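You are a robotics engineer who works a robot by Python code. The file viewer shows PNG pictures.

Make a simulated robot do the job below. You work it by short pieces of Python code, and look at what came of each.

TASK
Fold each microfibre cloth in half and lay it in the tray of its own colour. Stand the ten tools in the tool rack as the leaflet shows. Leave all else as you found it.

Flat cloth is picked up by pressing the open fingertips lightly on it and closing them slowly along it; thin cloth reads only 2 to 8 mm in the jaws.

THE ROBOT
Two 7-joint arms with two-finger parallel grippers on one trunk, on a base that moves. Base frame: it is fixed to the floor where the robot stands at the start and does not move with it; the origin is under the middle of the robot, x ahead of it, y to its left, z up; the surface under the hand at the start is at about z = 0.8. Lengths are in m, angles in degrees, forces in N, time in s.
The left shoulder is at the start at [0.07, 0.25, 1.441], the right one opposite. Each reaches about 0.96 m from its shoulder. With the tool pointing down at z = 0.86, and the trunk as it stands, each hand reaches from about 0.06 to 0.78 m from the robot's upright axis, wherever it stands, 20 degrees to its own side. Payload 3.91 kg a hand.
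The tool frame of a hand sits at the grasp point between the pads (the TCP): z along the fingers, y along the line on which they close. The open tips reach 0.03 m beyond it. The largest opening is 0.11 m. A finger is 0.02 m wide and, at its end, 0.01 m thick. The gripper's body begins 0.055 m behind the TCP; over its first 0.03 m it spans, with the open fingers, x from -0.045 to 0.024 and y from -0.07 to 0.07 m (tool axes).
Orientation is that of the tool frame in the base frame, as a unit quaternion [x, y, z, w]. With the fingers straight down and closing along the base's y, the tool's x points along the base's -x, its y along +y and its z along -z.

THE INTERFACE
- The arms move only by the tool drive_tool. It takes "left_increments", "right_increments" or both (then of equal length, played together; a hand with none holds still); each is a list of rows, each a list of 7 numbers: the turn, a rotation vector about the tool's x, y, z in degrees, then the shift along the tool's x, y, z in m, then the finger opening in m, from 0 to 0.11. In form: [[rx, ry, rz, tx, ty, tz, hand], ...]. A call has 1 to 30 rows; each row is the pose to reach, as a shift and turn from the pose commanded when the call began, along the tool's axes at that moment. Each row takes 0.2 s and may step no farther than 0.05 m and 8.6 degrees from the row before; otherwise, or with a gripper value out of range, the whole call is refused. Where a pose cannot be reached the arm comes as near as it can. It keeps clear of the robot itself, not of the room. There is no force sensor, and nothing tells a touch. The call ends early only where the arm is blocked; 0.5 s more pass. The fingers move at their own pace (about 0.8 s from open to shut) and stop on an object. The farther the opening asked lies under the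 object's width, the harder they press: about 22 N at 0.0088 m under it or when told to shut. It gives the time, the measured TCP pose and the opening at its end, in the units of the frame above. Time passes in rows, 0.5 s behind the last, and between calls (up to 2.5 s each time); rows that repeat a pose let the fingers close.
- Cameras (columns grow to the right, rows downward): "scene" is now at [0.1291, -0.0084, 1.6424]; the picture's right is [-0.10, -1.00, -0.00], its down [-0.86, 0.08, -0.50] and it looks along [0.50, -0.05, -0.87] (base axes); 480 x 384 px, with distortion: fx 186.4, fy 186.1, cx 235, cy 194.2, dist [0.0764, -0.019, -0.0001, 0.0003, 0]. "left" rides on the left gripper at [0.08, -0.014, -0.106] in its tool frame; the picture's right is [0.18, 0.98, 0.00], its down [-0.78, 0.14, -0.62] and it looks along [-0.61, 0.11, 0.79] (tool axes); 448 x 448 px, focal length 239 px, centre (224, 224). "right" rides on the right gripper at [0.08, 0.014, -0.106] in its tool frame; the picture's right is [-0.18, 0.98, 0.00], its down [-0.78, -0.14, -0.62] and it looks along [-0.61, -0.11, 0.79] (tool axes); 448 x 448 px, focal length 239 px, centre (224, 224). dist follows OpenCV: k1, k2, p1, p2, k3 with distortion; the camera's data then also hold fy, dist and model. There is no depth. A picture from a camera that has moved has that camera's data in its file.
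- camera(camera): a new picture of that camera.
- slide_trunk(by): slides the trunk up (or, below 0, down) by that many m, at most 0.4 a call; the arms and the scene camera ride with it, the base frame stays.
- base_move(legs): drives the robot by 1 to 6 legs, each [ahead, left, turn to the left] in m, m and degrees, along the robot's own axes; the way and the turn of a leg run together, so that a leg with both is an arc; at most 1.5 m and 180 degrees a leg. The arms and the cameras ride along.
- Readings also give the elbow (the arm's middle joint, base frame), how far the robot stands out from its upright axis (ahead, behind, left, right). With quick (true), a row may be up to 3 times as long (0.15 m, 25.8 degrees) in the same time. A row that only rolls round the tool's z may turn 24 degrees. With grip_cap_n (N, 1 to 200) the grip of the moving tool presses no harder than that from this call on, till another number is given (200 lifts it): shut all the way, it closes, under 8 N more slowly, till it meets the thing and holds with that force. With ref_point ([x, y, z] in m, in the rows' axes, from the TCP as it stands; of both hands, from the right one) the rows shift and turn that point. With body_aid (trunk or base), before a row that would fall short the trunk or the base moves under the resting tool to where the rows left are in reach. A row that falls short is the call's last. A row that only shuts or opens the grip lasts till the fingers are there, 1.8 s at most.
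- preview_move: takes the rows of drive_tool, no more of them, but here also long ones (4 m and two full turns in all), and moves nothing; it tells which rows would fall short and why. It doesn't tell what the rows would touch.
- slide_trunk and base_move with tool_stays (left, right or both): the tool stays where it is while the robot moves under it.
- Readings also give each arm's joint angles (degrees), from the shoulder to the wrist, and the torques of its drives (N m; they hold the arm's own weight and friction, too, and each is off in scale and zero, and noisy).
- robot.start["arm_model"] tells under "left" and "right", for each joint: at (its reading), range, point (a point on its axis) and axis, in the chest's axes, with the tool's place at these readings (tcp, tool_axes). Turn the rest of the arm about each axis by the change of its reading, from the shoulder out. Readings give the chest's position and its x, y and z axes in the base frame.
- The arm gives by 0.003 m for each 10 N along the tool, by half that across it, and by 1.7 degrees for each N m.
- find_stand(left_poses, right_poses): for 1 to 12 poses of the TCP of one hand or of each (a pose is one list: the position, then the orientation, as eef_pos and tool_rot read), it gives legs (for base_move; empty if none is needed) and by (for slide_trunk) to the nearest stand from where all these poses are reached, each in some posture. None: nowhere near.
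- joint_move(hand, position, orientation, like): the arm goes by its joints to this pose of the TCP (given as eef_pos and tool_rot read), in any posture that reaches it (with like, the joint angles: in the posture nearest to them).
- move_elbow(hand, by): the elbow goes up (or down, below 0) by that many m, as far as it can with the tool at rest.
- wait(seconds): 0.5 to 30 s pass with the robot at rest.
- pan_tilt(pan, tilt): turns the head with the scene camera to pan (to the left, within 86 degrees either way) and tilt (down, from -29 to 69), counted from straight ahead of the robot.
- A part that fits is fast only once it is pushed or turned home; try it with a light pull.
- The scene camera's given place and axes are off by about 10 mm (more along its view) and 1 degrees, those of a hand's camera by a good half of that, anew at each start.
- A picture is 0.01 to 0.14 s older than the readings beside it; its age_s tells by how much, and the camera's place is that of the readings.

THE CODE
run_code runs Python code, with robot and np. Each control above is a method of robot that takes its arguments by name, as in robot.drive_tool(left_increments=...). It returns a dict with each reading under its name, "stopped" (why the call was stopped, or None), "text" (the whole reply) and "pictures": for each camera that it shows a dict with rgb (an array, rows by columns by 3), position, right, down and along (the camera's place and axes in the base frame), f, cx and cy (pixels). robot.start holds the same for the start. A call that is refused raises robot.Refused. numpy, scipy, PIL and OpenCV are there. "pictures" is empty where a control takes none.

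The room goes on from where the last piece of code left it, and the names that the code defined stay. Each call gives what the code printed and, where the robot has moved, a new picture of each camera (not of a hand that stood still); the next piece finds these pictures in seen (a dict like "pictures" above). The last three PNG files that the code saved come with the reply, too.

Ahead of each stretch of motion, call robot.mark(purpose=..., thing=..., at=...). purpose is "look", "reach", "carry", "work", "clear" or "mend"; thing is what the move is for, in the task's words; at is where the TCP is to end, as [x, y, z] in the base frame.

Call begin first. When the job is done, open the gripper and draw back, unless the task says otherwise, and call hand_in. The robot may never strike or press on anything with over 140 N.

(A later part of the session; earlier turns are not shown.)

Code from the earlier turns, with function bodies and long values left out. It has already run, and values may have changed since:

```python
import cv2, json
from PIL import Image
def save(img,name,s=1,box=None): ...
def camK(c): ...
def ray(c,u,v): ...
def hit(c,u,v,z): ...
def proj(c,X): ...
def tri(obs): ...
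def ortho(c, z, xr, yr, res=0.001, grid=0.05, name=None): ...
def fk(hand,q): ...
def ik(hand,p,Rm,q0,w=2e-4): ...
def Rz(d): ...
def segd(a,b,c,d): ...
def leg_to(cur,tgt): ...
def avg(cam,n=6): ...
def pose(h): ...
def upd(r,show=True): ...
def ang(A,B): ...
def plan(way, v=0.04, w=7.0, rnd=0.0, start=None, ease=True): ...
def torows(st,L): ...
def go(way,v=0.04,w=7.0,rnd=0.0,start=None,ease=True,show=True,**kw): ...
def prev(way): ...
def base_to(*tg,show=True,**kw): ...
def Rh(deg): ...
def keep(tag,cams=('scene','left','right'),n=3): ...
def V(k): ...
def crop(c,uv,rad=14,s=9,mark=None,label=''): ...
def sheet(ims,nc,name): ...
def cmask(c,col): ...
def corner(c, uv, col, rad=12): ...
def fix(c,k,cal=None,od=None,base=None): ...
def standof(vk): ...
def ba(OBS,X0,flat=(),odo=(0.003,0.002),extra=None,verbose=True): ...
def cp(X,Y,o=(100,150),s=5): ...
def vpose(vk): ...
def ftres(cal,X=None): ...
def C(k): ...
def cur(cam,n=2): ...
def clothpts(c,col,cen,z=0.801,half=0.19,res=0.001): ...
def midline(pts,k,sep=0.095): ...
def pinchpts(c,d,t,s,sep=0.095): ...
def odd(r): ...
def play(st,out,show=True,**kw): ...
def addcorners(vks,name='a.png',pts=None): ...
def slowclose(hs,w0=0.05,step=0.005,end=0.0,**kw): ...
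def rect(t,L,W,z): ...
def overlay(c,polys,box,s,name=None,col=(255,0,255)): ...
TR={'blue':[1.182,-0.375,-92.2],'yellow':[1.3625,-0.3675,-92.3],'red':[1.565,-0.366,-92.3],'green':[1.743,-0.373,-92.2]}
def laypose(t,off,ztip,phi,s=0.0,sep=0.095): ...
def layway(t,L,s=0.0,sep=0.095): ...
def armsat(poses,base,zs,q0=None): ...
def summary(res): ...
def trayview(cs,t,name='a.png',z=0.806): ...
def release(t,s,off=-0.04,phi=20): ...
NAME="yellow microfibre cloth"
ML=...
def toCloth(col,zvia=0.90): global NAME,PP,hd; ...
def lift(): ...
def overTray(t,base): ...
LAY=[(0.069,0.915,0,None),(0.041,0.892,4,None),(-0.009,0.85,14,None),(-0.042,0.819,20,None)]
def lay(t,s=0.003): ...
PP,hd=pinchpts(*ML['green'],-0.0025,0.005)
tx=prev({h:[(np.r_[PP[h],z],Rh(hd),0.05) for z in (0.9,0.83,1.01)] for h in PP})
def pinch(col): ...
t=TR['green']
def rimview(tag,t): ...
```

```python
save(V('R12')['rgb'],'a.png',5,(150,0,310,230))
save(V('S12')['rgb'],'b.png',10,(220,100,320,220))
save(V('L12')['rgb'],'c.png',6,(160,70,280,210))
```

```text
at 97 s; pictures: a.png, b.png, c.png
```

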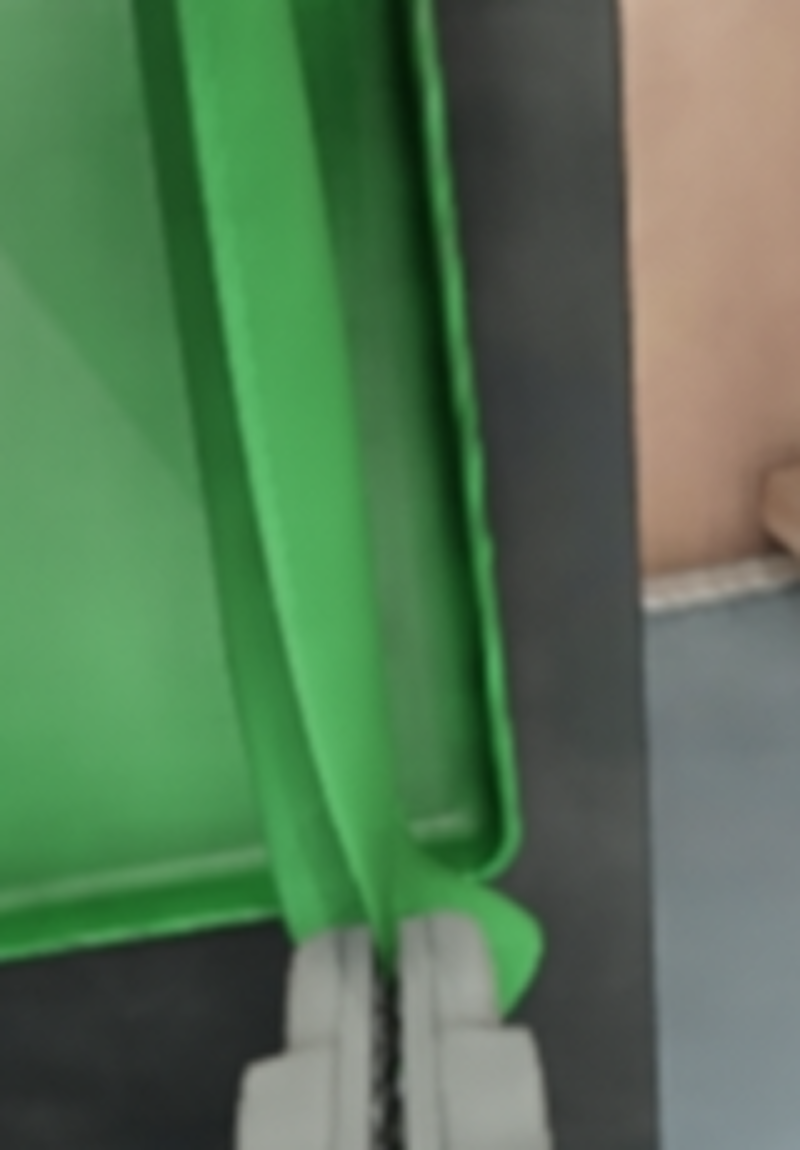

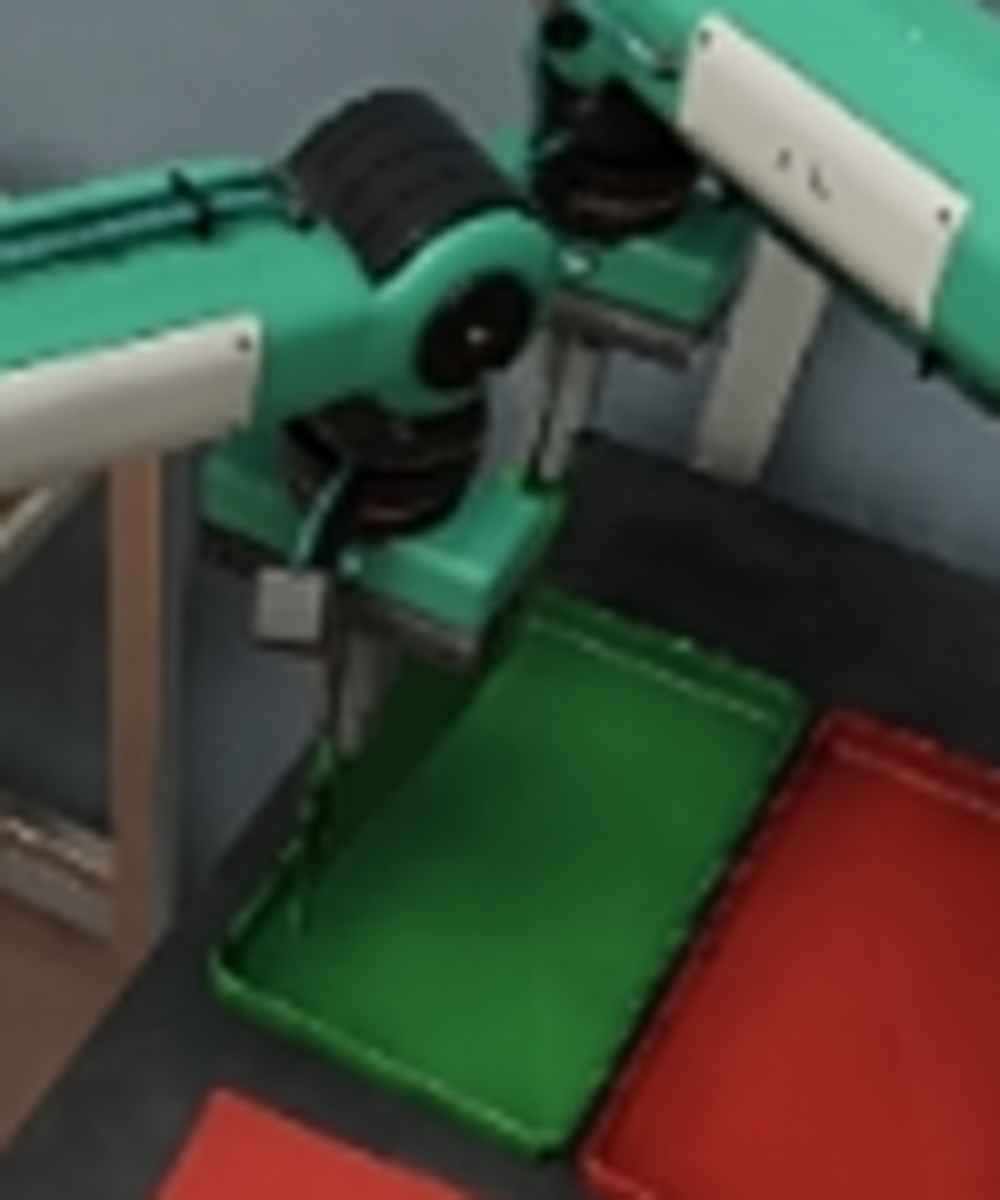

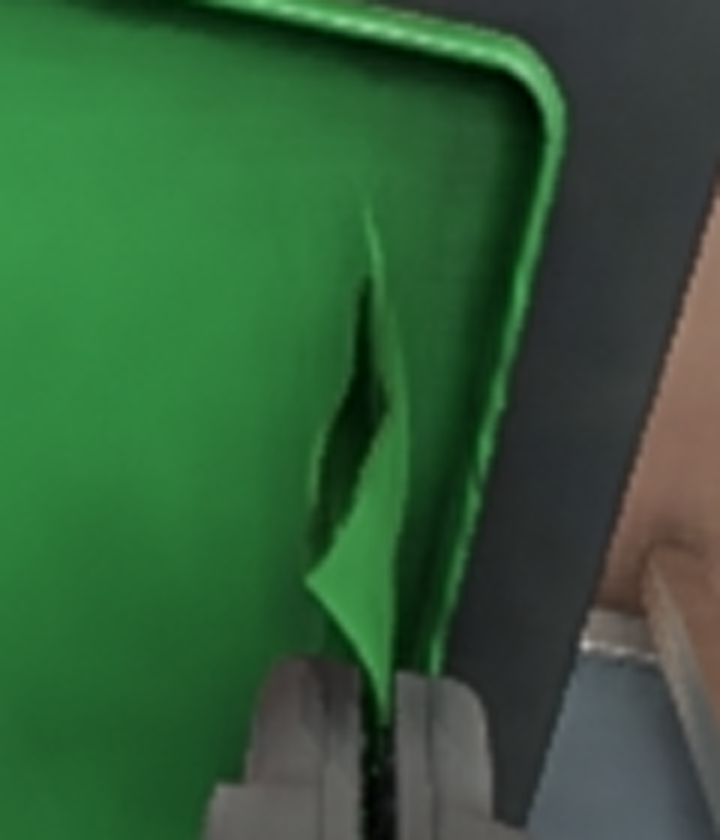

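```python
TR['green']=[1.745,-0.371,-92.2]; t=TR['green']
LAYG=[(0.066,0.914,0,None),(0.03,0.899,3,None),(-0.014,0.862,12,None),(-0.044,0.819,20,None)]
w=layway(t,LAYG,0.003)
tx=prev(w)
robot.mark(purpose="carry",thing=NAME,at=list(map(float,w['right'][-1][0])))
if 'every row' in tx:
    r=go(w,v=0.012,rnd=1.0)
    keep(13,('left','right'))
    trayview([C('L13'),C('R13')],t)
    save(V('R13')['rgb'],'b.png',4,(140,0,420,280))
```

```text
every row is in reach
left [ 1.6965 -0.2751  0.8473] z [ 0.344 -0.013 -0.939] y [ 0.938 -0.035  0.344] open 0.0023 q [65.8, -18.4, -101.7, 48.7, 59.2, -85.9, 43.5] elb [1.8531, 0.0043, 1.1412]
right [ 1.6849 -0.4651  0.8477] z [ 0.344 -0.011 -0.939] y [ 0.938 -0.038  0.344] open 0.0025 q [55.2, 32.7, -65.5, 59.5, -104.0, 62.8, -129.7] elb [1.3435, -0.226, 1.1091]
t 101.5 base [1.562, 0.3111, -60.8] chest z 1.3003 stopped None {"left joints allow a turn about the tool's z of": [210.0, -130.0], "right joints allow a turn about the tool's z of": [310.0, -40.0]}
at 102 s; pictures: scene, right, left, a.png, b.png
```

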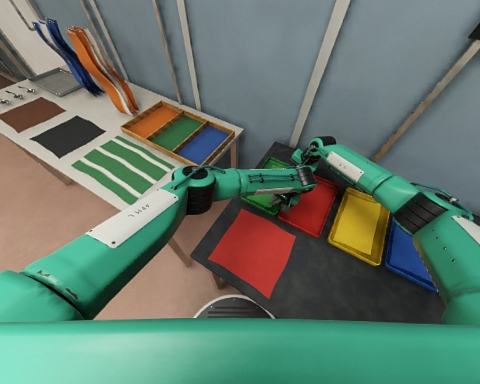

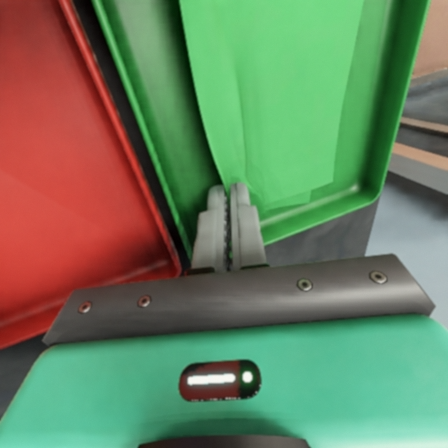

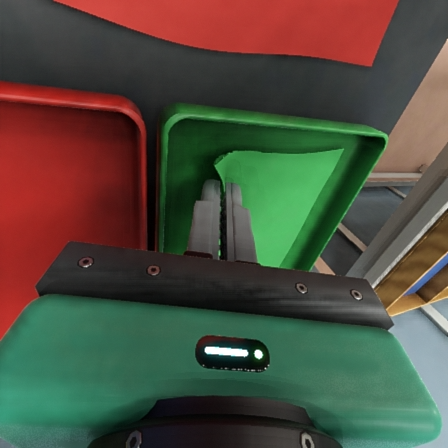

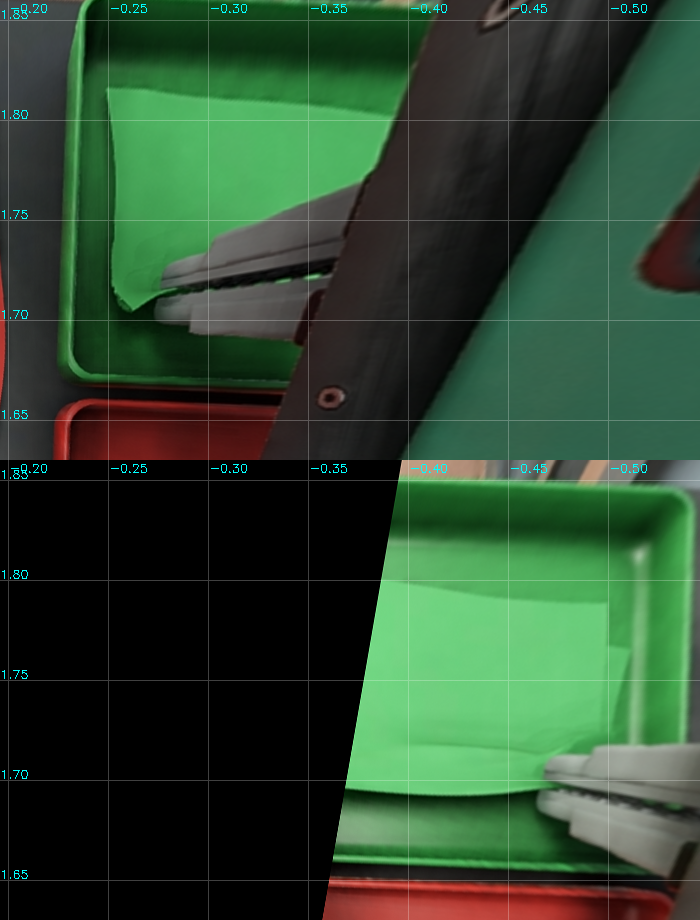

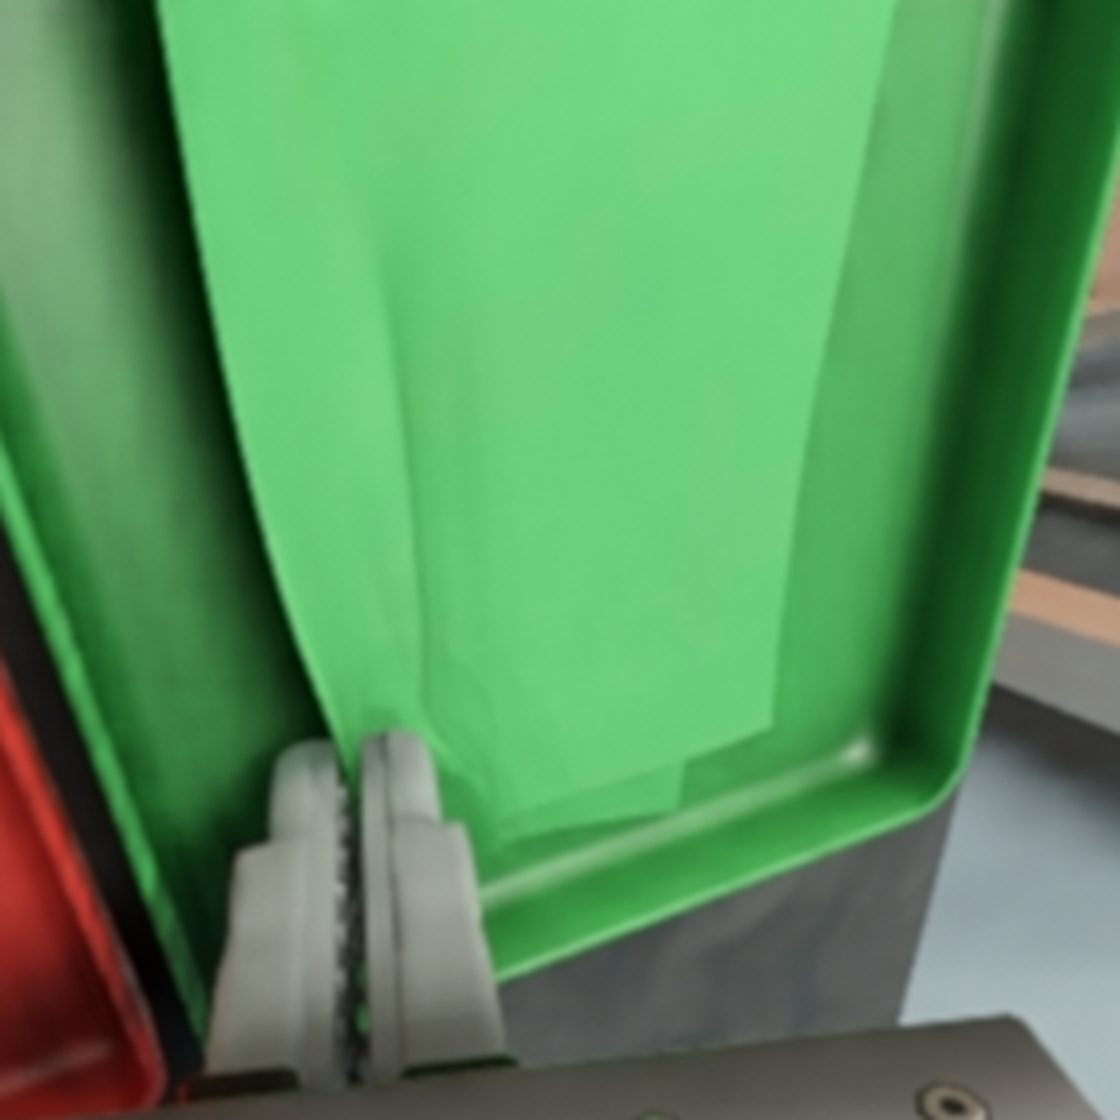

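```python
def skewway(t,L,s=0.003):
    out={'left':[],'right':[]}
    for off,z,phi,sk in L:
        n=Rz(t[2])[:2,1]; c=np.array(t[:2])+n*off
        p=laypose([c[0],c[1],t[2]+sk],0,z,phi,s)
        for h in out: out[h].append((p[h][0],p[h][1],None))
    return out
w=skewway(t,[(-0.005,0.885,19,2),(0.045,0.935,18,6),(0.080,0.945,16,9)])
tx=prev(w)
robot.mark(purpose="mend",thing=NAME,at=list(map(float,w['right'][-1][0])))
if 'every row' in tx:
    r=go(w,v=0.018,rnd=1.0)
    keep(14)
    save(V('R14')['rgb'],'a.png',4,(120,0,340,260))
    save(V('S14')['rgb'],'b.png',10,(220,100,320,220))
    save(V('L14')['rgb'],'c.png',5,(130,40,300,210))
```

```text
every row is in reach
left [ 1.8047 -0.285   0.973 ] z [ 0.274  0.032 -0.961] y [0.954 0.112 0.276] open 0.0023 q [77.1, -2.9, -92.7, 64.7, 67.8, -94.2, 46.5] elb [1.9724, 0.0111, 1.2096]
right [ 1.8286 -0.4731  0.9726] z [ 0.272  0.029 -0.962] y [0.955 0.113 0.273] open 0.0025 q [71.5, 14.9, -68.4, 42.9, -103.5, 75.8, -134.0] elb [1.4879, -0.2428, 1.1817]
t 104.6 base [1.562, 0.3111, -60.8] chest z 1.2992 stopped None {"left joints allow a turn about the tool's z of": [220.0, -130.0], "right joints allow a turn about the tool's z of": [310.0, -30.0]}
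at 106 s; pictures: scene, right, left, a.png, b.png, c.png
```

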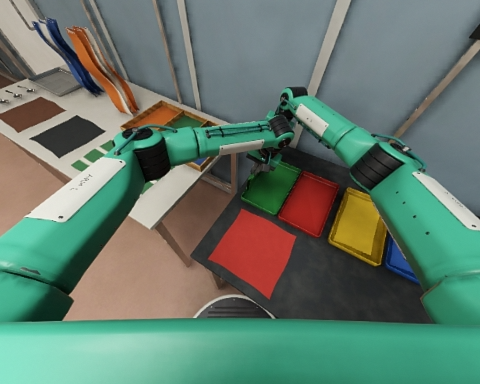

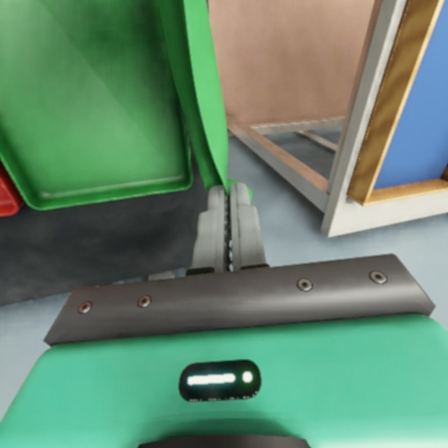

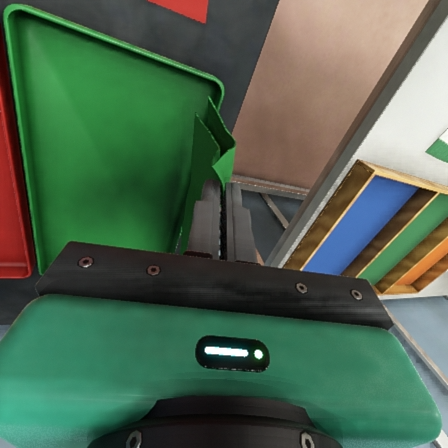

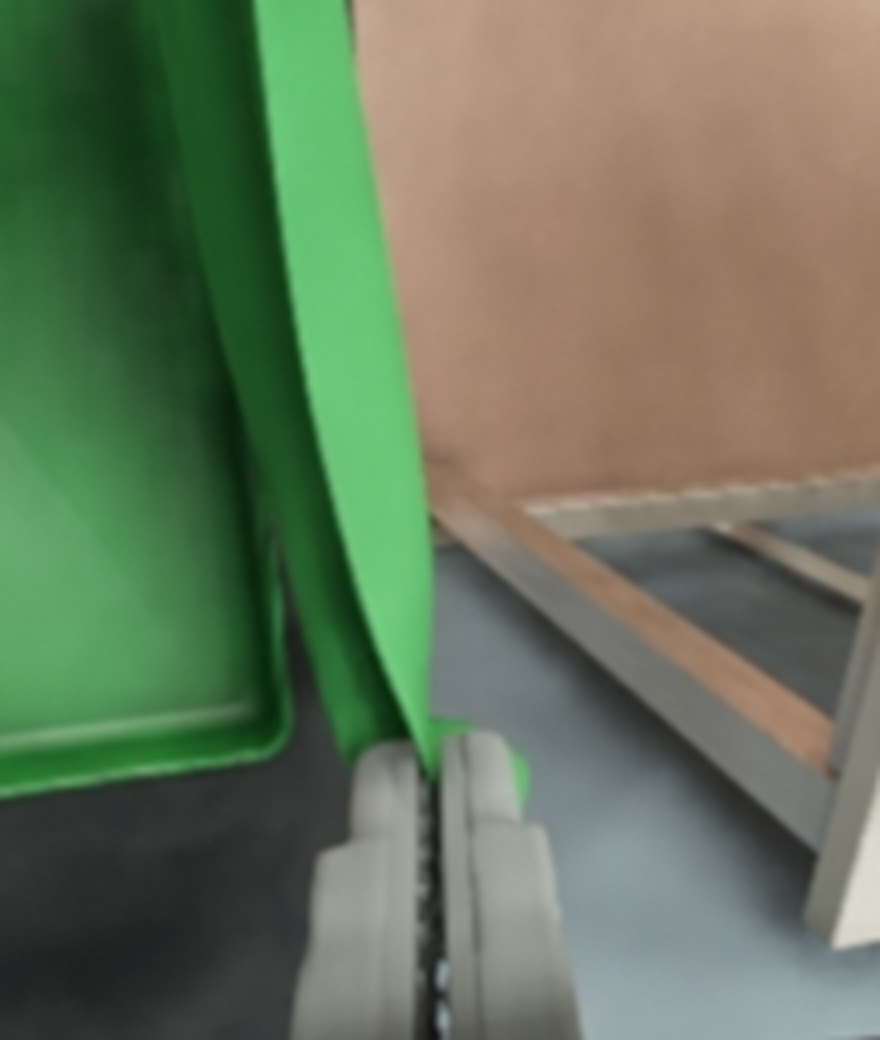

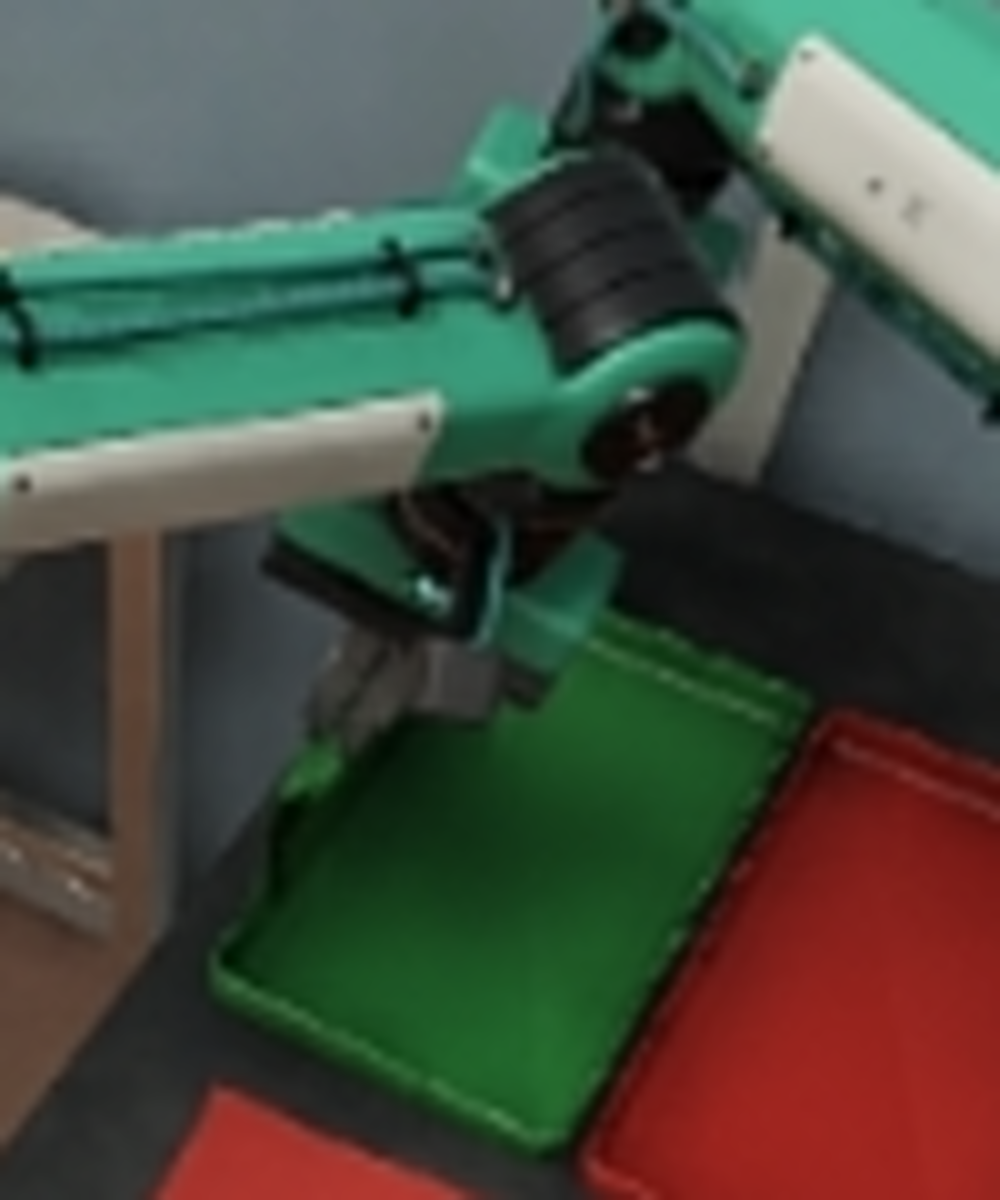

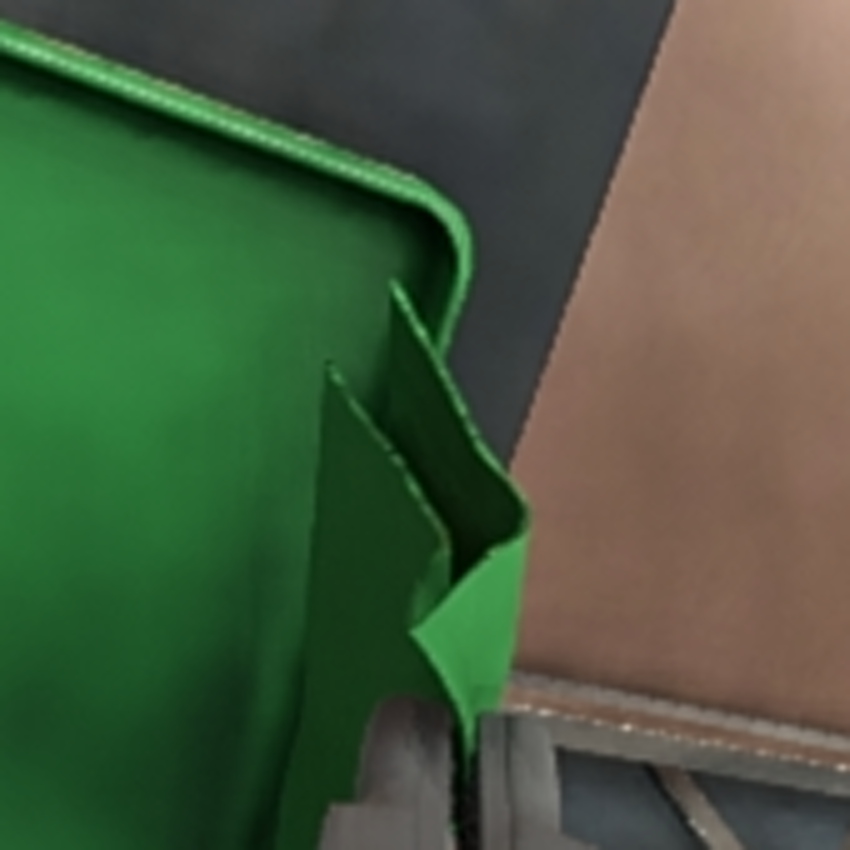

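```python
w=skewway(t,[(0.099,0.938,17,0),(0.092,0.918,17,0),(0.06,0.893,18,0),(0.01,0.857,19,0),(-0.02,0.835,20,0),(-0.044,0.819,20,0)])
tx=prev(w)
robot.mark(purpose="mend",thing=NAME,at=list(map(float,w['right'][-1][0])))
if 'every row' in tx:
    r=go(w,v=0.012,rnd=0.7)
    keep(15,('left','right'))
    trayview([C('L15'),C('R15')],t)
    save(V('R15')['rgb'],'b.png',4,(140,0,420,280))
```

```text
every row is in reach
left [ 1.694  -0.2755  0.8474] z [ 0.336 -0.013 -0.942] y [ 0.941 -0.031  0.336] open 0.0023 q [66.2, -18.4, -102.0, 48.8, 60.1, -85.6, 43.7] elb [1.8538, 0.0016, 1.1457]
right [ 1.6859 -0.4666  0.8483] z [ 0.34  -0.009 -0.94 ] y [ 0.94  -0.034  0.34 ] open 0.0027 q [55.5, 32.4, -65.7, 59.1, -104.0, 63.1, -129.9] elb [1.3446, -0.2278, 1.1076]
t 111.1 base [1.5621, 0.3111, -60.8] chest z 1.2985 stopped None {"left joints allow a turn about the tool's z of": [210.0, -130.0], "right joints allow a turn about the tool's z of": [310.0, -40.0]}
at 111 s; pictures: scene, right, left, a.png, b.png
```

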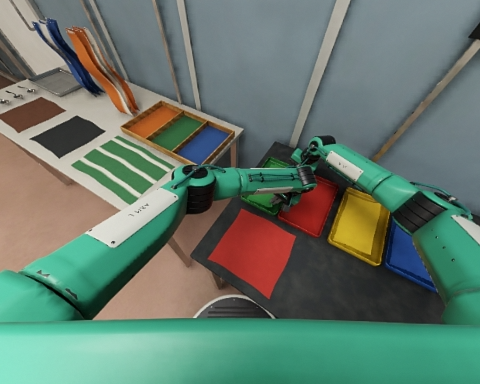

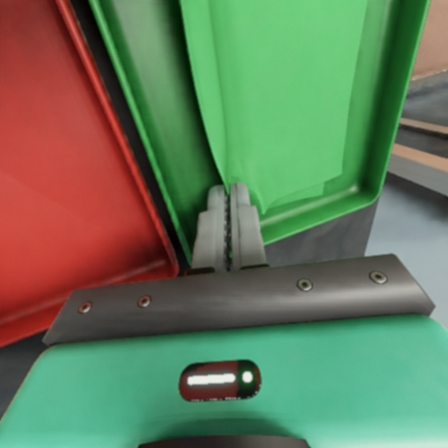

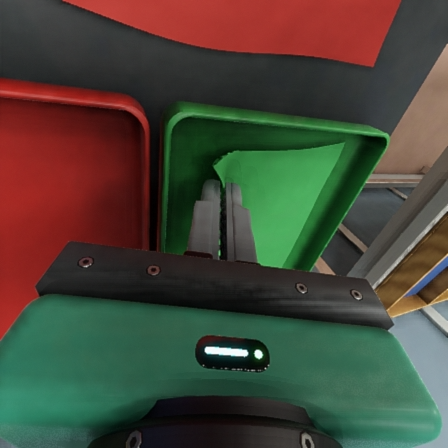

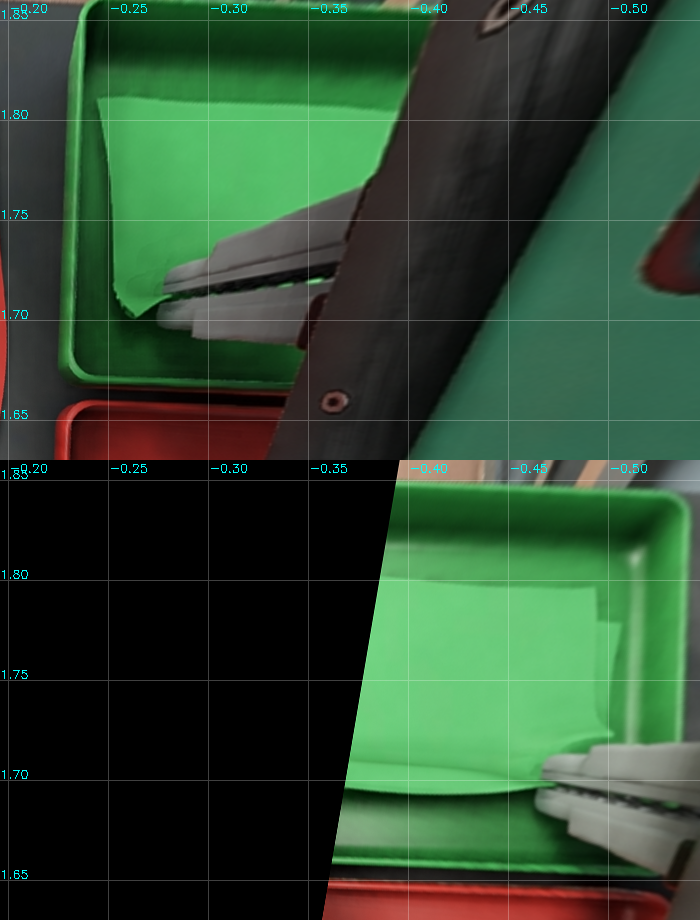

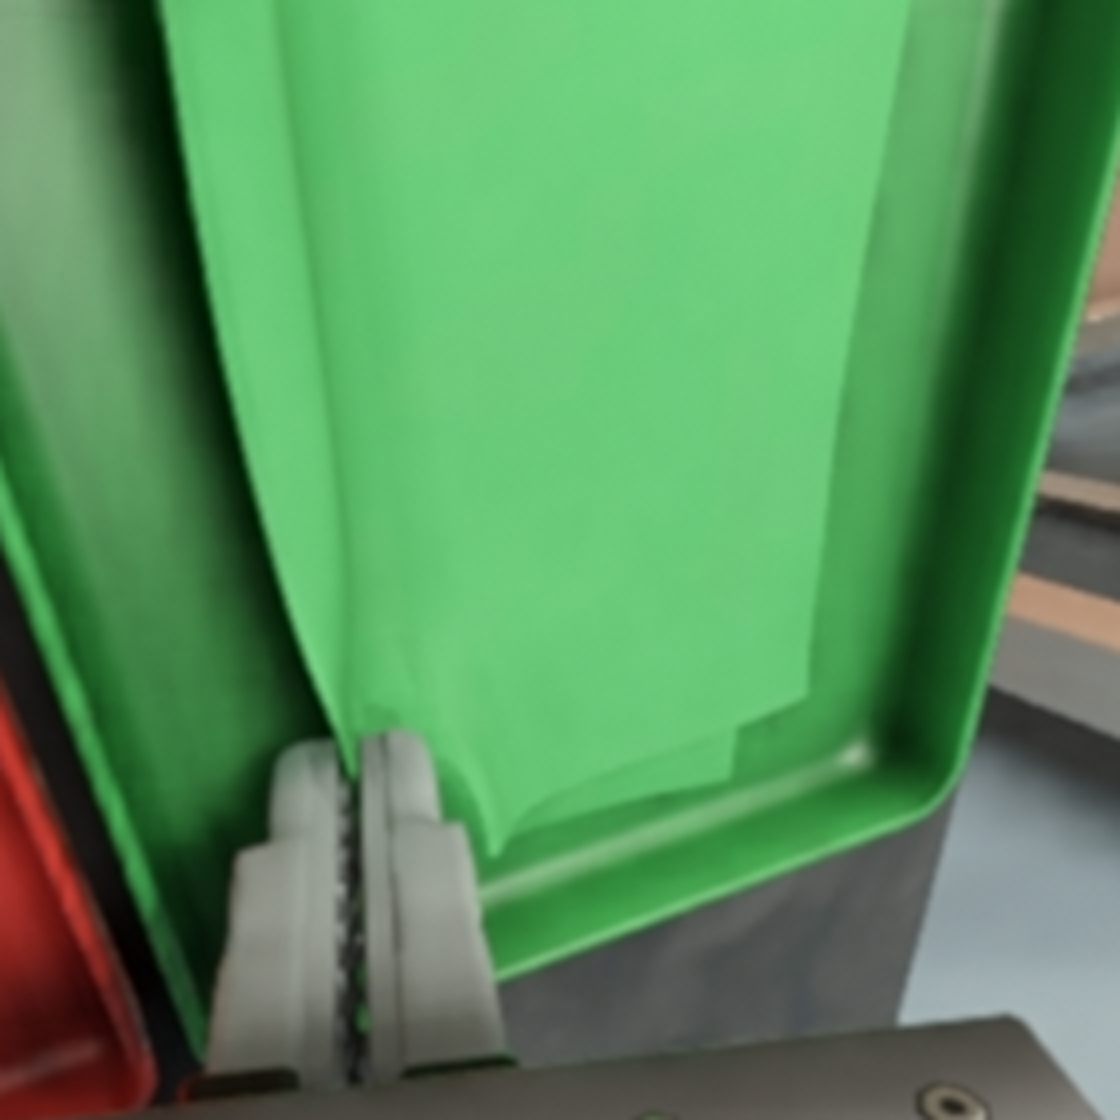

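```python
r=release(t,0.003,off=-0.044)
keep(16)
trayview([C('L16'),C('R16')],t)
save(V('R16')['rgb'],'b.png',5,(160,0,400,220))
```

```text
left [ 1.6811 -0.2772  0.9292] z [ 0.09   0.001 -0.996] y [ 0.995 -0.043  0.09 ] open 0.0221 q [70.7, -11.3, -91.3, 61.4, 68.2, -86.9, 42.6] elb [1.9094, 0.0017, 1.1741]
right [ 1.6763 -0.467   0.9281] z [ 0.089 -0.006 -0.996] y [ 0.995 -0.042  0.089] open 0.0225 q [65.0, 33.1, -71.0, 64.5, -108.5, 80.4, -119.9] elb [1.3562, -0.2478, 1.1575]
t 113.5 base [1.562, 0.3111, -60.8] chest z 1.2997 stopped None {"left joints allow a turn about the tool's z of": [210.0, -140.0], "right joints allow a turn about the tool's z of": [310.0, -50.0]}
at 113 s; pictures: scene, right, left, a.png, b.png
```

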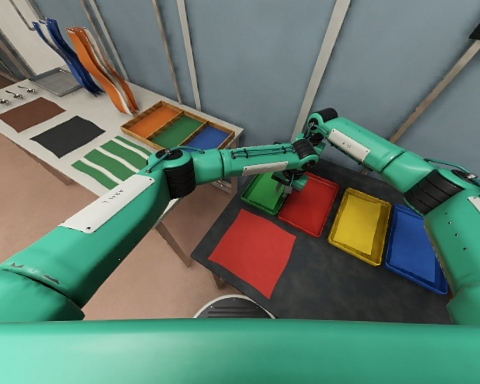

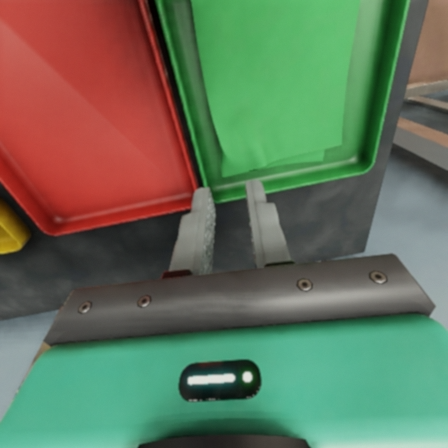

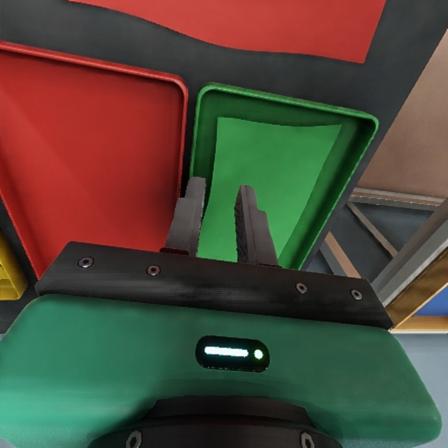

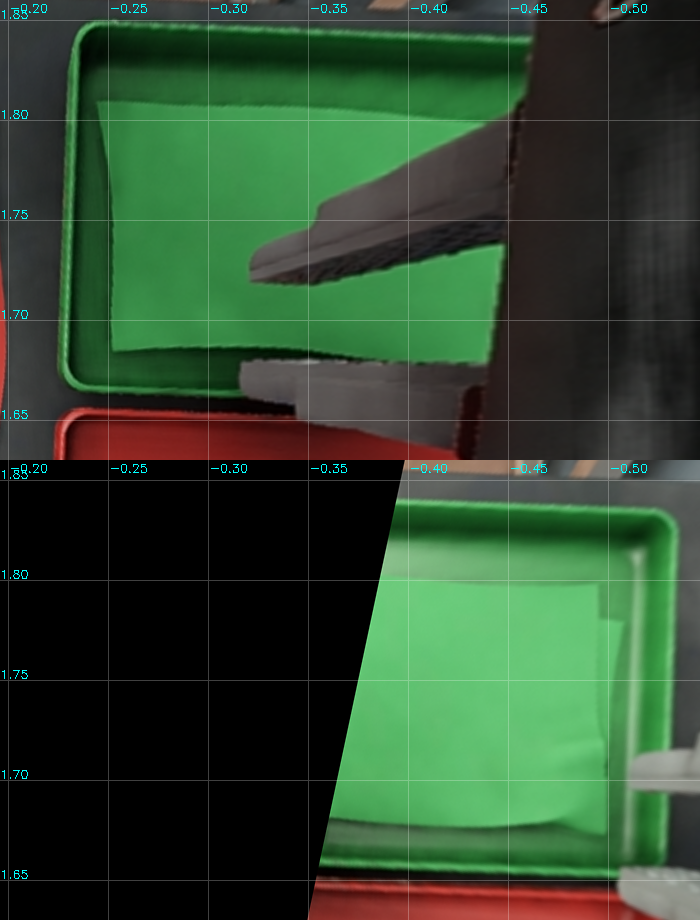

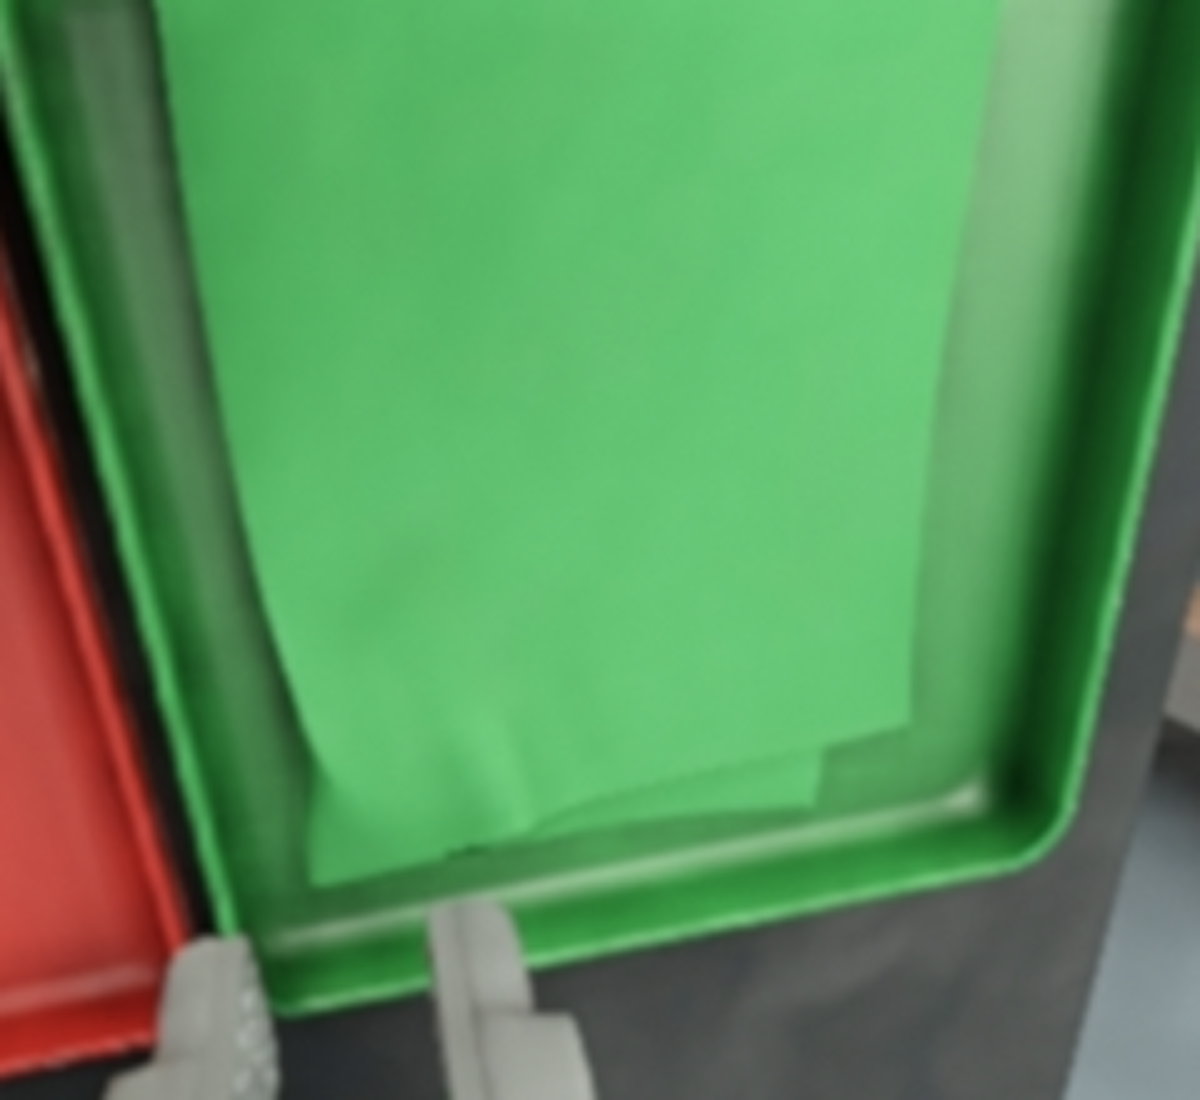

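```python
print(midline(clothpts(C('S16'),'red',(1.687,-0.063)),'R'))
PP,hd=pinchpts(*ML['red'],-0.0025,0.005)
tx=prev({h:[(np.r_[PP[h],z],Rh(hd),0.05) for z in (0.9,0.83,1.01)] for h in PP})
if 'every row' in tx: pinch('red')
```

```text
(array([ 1.6871, -0.0632]), array([-0.0335, -0.9994]), [(-0.115, -0.0007, 0.247), (-0.095, -0.0008, 0.245), (-0.05, -0.0016, 0.248), (0, -0.0042, 0.252), (0.05, -0.0053, 0.248), (0.095, -0.0021, 0.246), (0.115, -0.001, 0.247)], (np.float64(-0.11923759426668872), np.float64(0.1341560958052866)))
every row is in reach
left [1.6883 0.0276 0.8312] z [ 0.  0. -1.] y [ 1.    -0.028  0.   ] open 0.0502 q [55.7, 14.3, -105.4, 113.4, 49.6, -83.9, 75.2] elb [2.0409, 0.1293, 1.0747]
right [ 1.6805 -0.1621  0.8314] z [ 0.001 -0.001 -1.   ] y [ 1.    -0.031  0.001] open 0.0505 q [48.4, 35.2, -81.7, 105.4, -127.1, 83.2, -79.1] elb [1.3133, -0.2008, 1.0785]
t 116.8 base [1.5621, 0.3111, -60.8] chest z 1.3002 stopped None {"left joints allow a turn about the tool's z of": [280.0, -160.0], "right joints allow a turn about the tool's z of": [280.0, -100.0]}
left [0.0007 0.0008 0.0027]
right [-0.0008  0.001   0.0029]
left [1.6882 0.028  0.8312] z [-0.001 -0.001 -1.   ] y [ 0.999 -0.034 -0.001] open 0.0049 q [55.7, 14.3, -105.4, 113.5, 49.6, -83.7, 74.9] elb [2.0422, 0.1307, 1.0732]
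right [ 1.6805 -0.1617  0.8315] z [ 0.007 -0.007 -1.   ] y [ 1.    -0.028  0.007] open 0.0057 q [48.4, 35.3, -81.7, 105.6, -127.3, 83.1, -79.0] elb [1.319, -0.2019, 1.0779]
t 125.0 base [1.562, 0.3111, -60.8] chest z 1.2999 stopped None {"left joints allow a turn about the tool's z of": [280.0, -160.0], "right joints allow a turn about the tool's z of": [280.0, -100.0]}
at 125 s; pictures: scene, right, left
```

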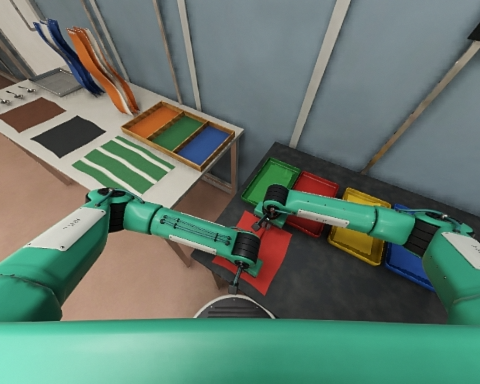

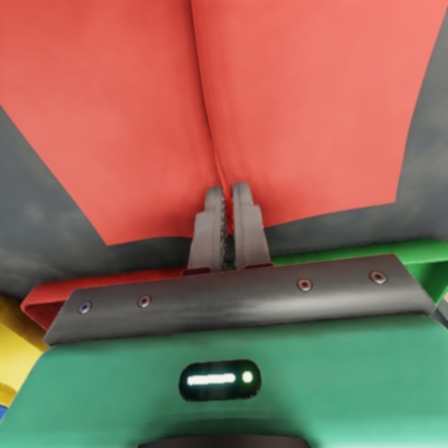

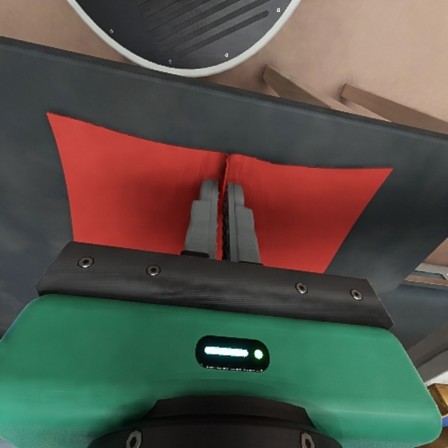

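```python
keep(17,('scene',))
TR['red']=[1.565,-0.366,-92.2]; t=TR['red']
if lift():
    overTray(t,[1.39,0.316,-61.0])
    rimview(18,t)
```

```text
left [1.6893 0.0265 1.0092] z [-0.001  0.001 -1.   ] y [ 0.999 -0.034 -0.001] open 0.0021 q [67.6, 12.3, -90.3, 127.8, 69.2, -99.2, 82.6] elb [2.0465, 0.0833, 1.149]
right [ 1.6802 -0.1622  1.0101] z [ 0.006 -0.003 -1.   ] y [ 1.    -0.028  0.006] open 0.0023 q [61.3, 37.5, -72.7, 119.4, -110.7, 99.6, -72.5] elb [1.321, -0.2398, 1.1465]
t 128.3 base [1.562, 0.3111, -60.8] chest z 1.2994 stopped None {"left joints allow a turn about the tool's z of": [260.0, -90.0], "right joints allow a turn about the tool's z of": [250.0, -100.0]}
left [1.5149 0.0321 1.0081] z [ 0.004 -0.001 -1.   ] y [ 0.999 -0.04   0.004] open 0.0021 q [67.6, 12.0, -90.5, 127.8, 69.1, -99.4, 82.9] elb [1.8762, 0.086, 1.1497]
right [ 1.5071 -0.1583  1.0099] z [ 0.001 -0.001 -1.   ] y [ 0.999 -0.034  0.001] open 0.0023 q [61.3, 37.5, -72.7, 119.3, -110.7, 99.6, -72.6] elb [1.1511, -0.2324, 1.1498]
t 130.8 base [1.3914, 0.3164, -60.9] chest z 1.2991 stopped None {}
every row is in reach
left [ 1.6354 -0.2778  0.971 ] z [ 0.004 -0.001 -1.   ] y [ 0.999 -0.04   0.004] open 0.0021 q [73.9, 3.2, -85.7, 68.0, 73.4, -86.9, 33.4] elb [1.8333, 0.0415, 1.1906]
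right [ 1.629  -0.4674  0.9725] z [ 0.003 -0.003 -1.   ] y [ 0.999 -0.034  0.003] open 0.0023 q [74.4, 12.0, -73.9, 39.2, -109.6, 85.5, -123.4] elb [1.3343, -0.2348, 1.1972]
t 135.2 base [1.3916, 0.3164, -60.9] chest z 1.2997 stopped None {"left joints allow a turn about the tool's z of": [200.0, -160.0], "right joints allow a turn about the tool's z of": [300.0, -40.0]}
at 136 s; pictures: scene, right, left, a.png
```

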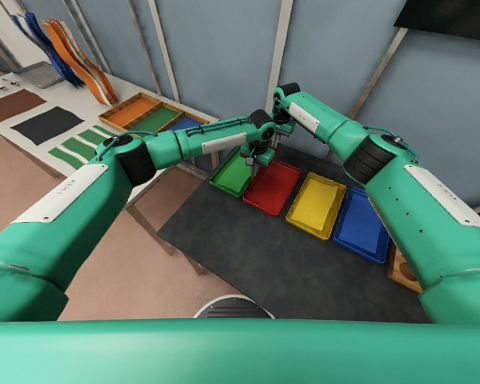

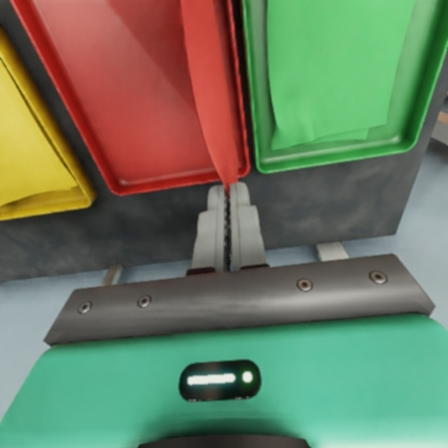

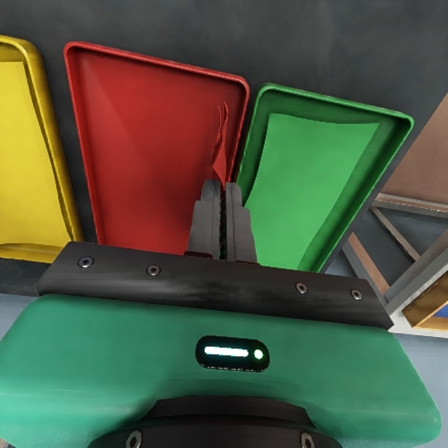

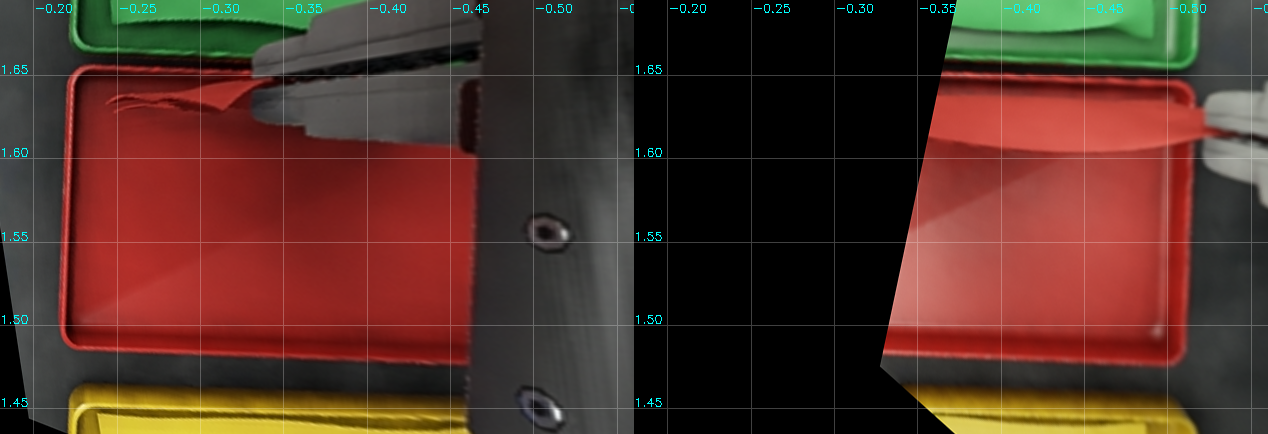

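```python
TR['red']=[1.566,-0.366,-92.2]; t=TR['red']
r=lay(t)
keep(19)
trayview([C('L19'),C('R19')],t)
```

```text
left [ 1.5156 -0.2736  0.8487] z [ 0.337 -0.012 -0.941] y [ 0.941 -0.034  0.337] open 0.0021 q [64.8, -19.2, -99.5, 47.2, 57.5, -86.6, 42.5] elb [1.6748, 0.0084, 1.1423]
right [ 1.5094 -0.4609  0.8469] z [ 0.344 -0.013 -0.939] y [ 0.938 -0.035  0.344] open 0.0023 q [54.8, 32.9, -65.0, 59.7, -104.4, 62.9, -130.0] elb [1.1712, -0.2189, 1.1077]
t 139.3 base [1.3916, 0.3164, -60.9] chest z 1.3001 stopped None {"left joints allow a turn about the tool's z of": [210.0, -130.0], "right joints allow a turn about the tool's z of": [310.0, -40.0]}
left [ 1.5065 -0.2701  0.9301] z [ 0.09  -0.002 -0.996] y [ 0.995 -0.037  0.09 ] open 0.0222 q [70.2, -11.3, -90.3, 61.7, 67.2, -87.5, 43.2] elb [1.734, 0.0089, 1.1666]
right [ 1.4973 -0.4615  0.9294] z [ 0.083 -0.003 -0.997] y [ 0.996 -0.038  0.083] open 0.0223 q [64.8, 33.3, -70.4, 64.6, -108.7, 81.4, -120.4] elb [1.1805, -0.2396, 1.1599]
t 142.2 base [1.3916, 0.3164, -60.9] chest z 1.2988 stopped None {"left joints allow a turn about the tool's z of": [210.0, -140.0], "right joints allow a turn about the tool's z of": [310.0, -50.0]}
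at 142 s; pictures: scene, right, left, a.png
```

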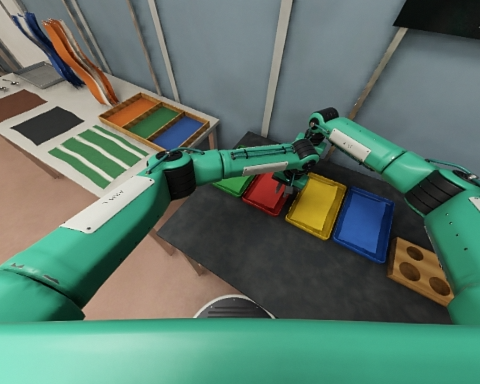

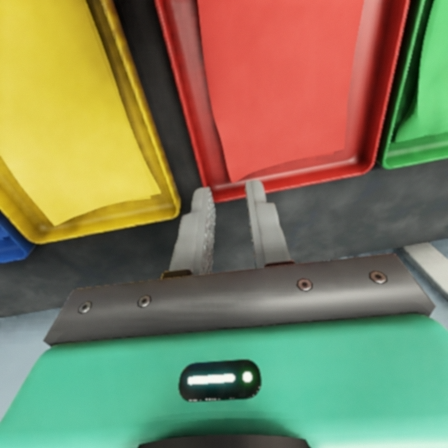

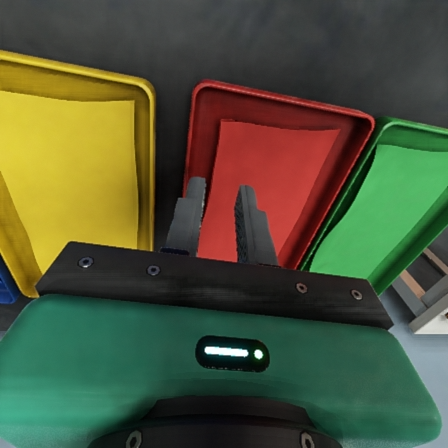

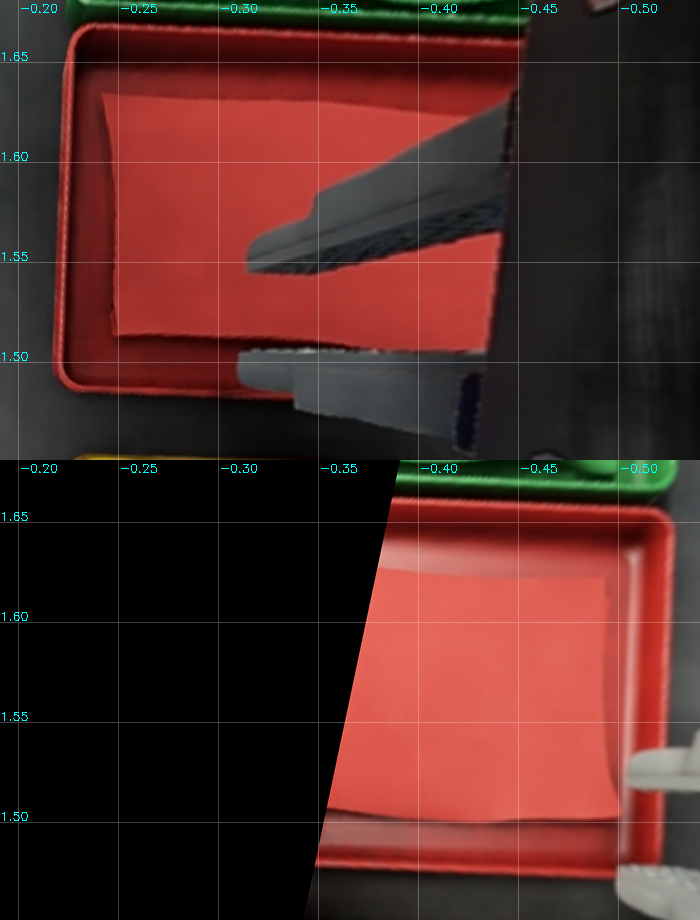

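```python
xr=(0.66,1.11);yr=(-0.38,-0.15)
ims=[ortho(C(k),0.835,xr,yr,0.0006,0.05) for k in ('R3','R5','L11','S10')]
Image.fromarray(np.hstack(ims)).save('a.png')
def leafview(c,name=None,res=0.0004,top=(-0.60,1.035)):
    o=np.array([0.838,-0.424,0.80]); ex=np.array([0.4197,-0.4094,0.8])-np.array([0.8402,-0.4244,0.8]); ex/=np.linalg.norm(ex)
    n=np.array([-ex[1],ex[0],0]); ey=n*(abs(top[0])-0.424)+np.array([0,0,top[1]-0.8]); ey/=np.linalg.norm(ey)
    a=np.arange(-0.02,0.45,res); b=np.arange(0.32,-0.01,-res)
    X=o+a[None,:,None]*ex+b[:,None,None]*ey; uv=proj(c,X).astype(np.float32)
    im=cv2.remap(c['rgb'],uv[...,0],uv[...,1],cv2.INTER_CUBIC)
    if name: Image.fromarray(im).save(name)
    return im
leafview(C('S4'),'b.png'); leafview(C('R0'),'c.png')
```

```text
at 142 s; pictures: a.png, b.png, c.png
```

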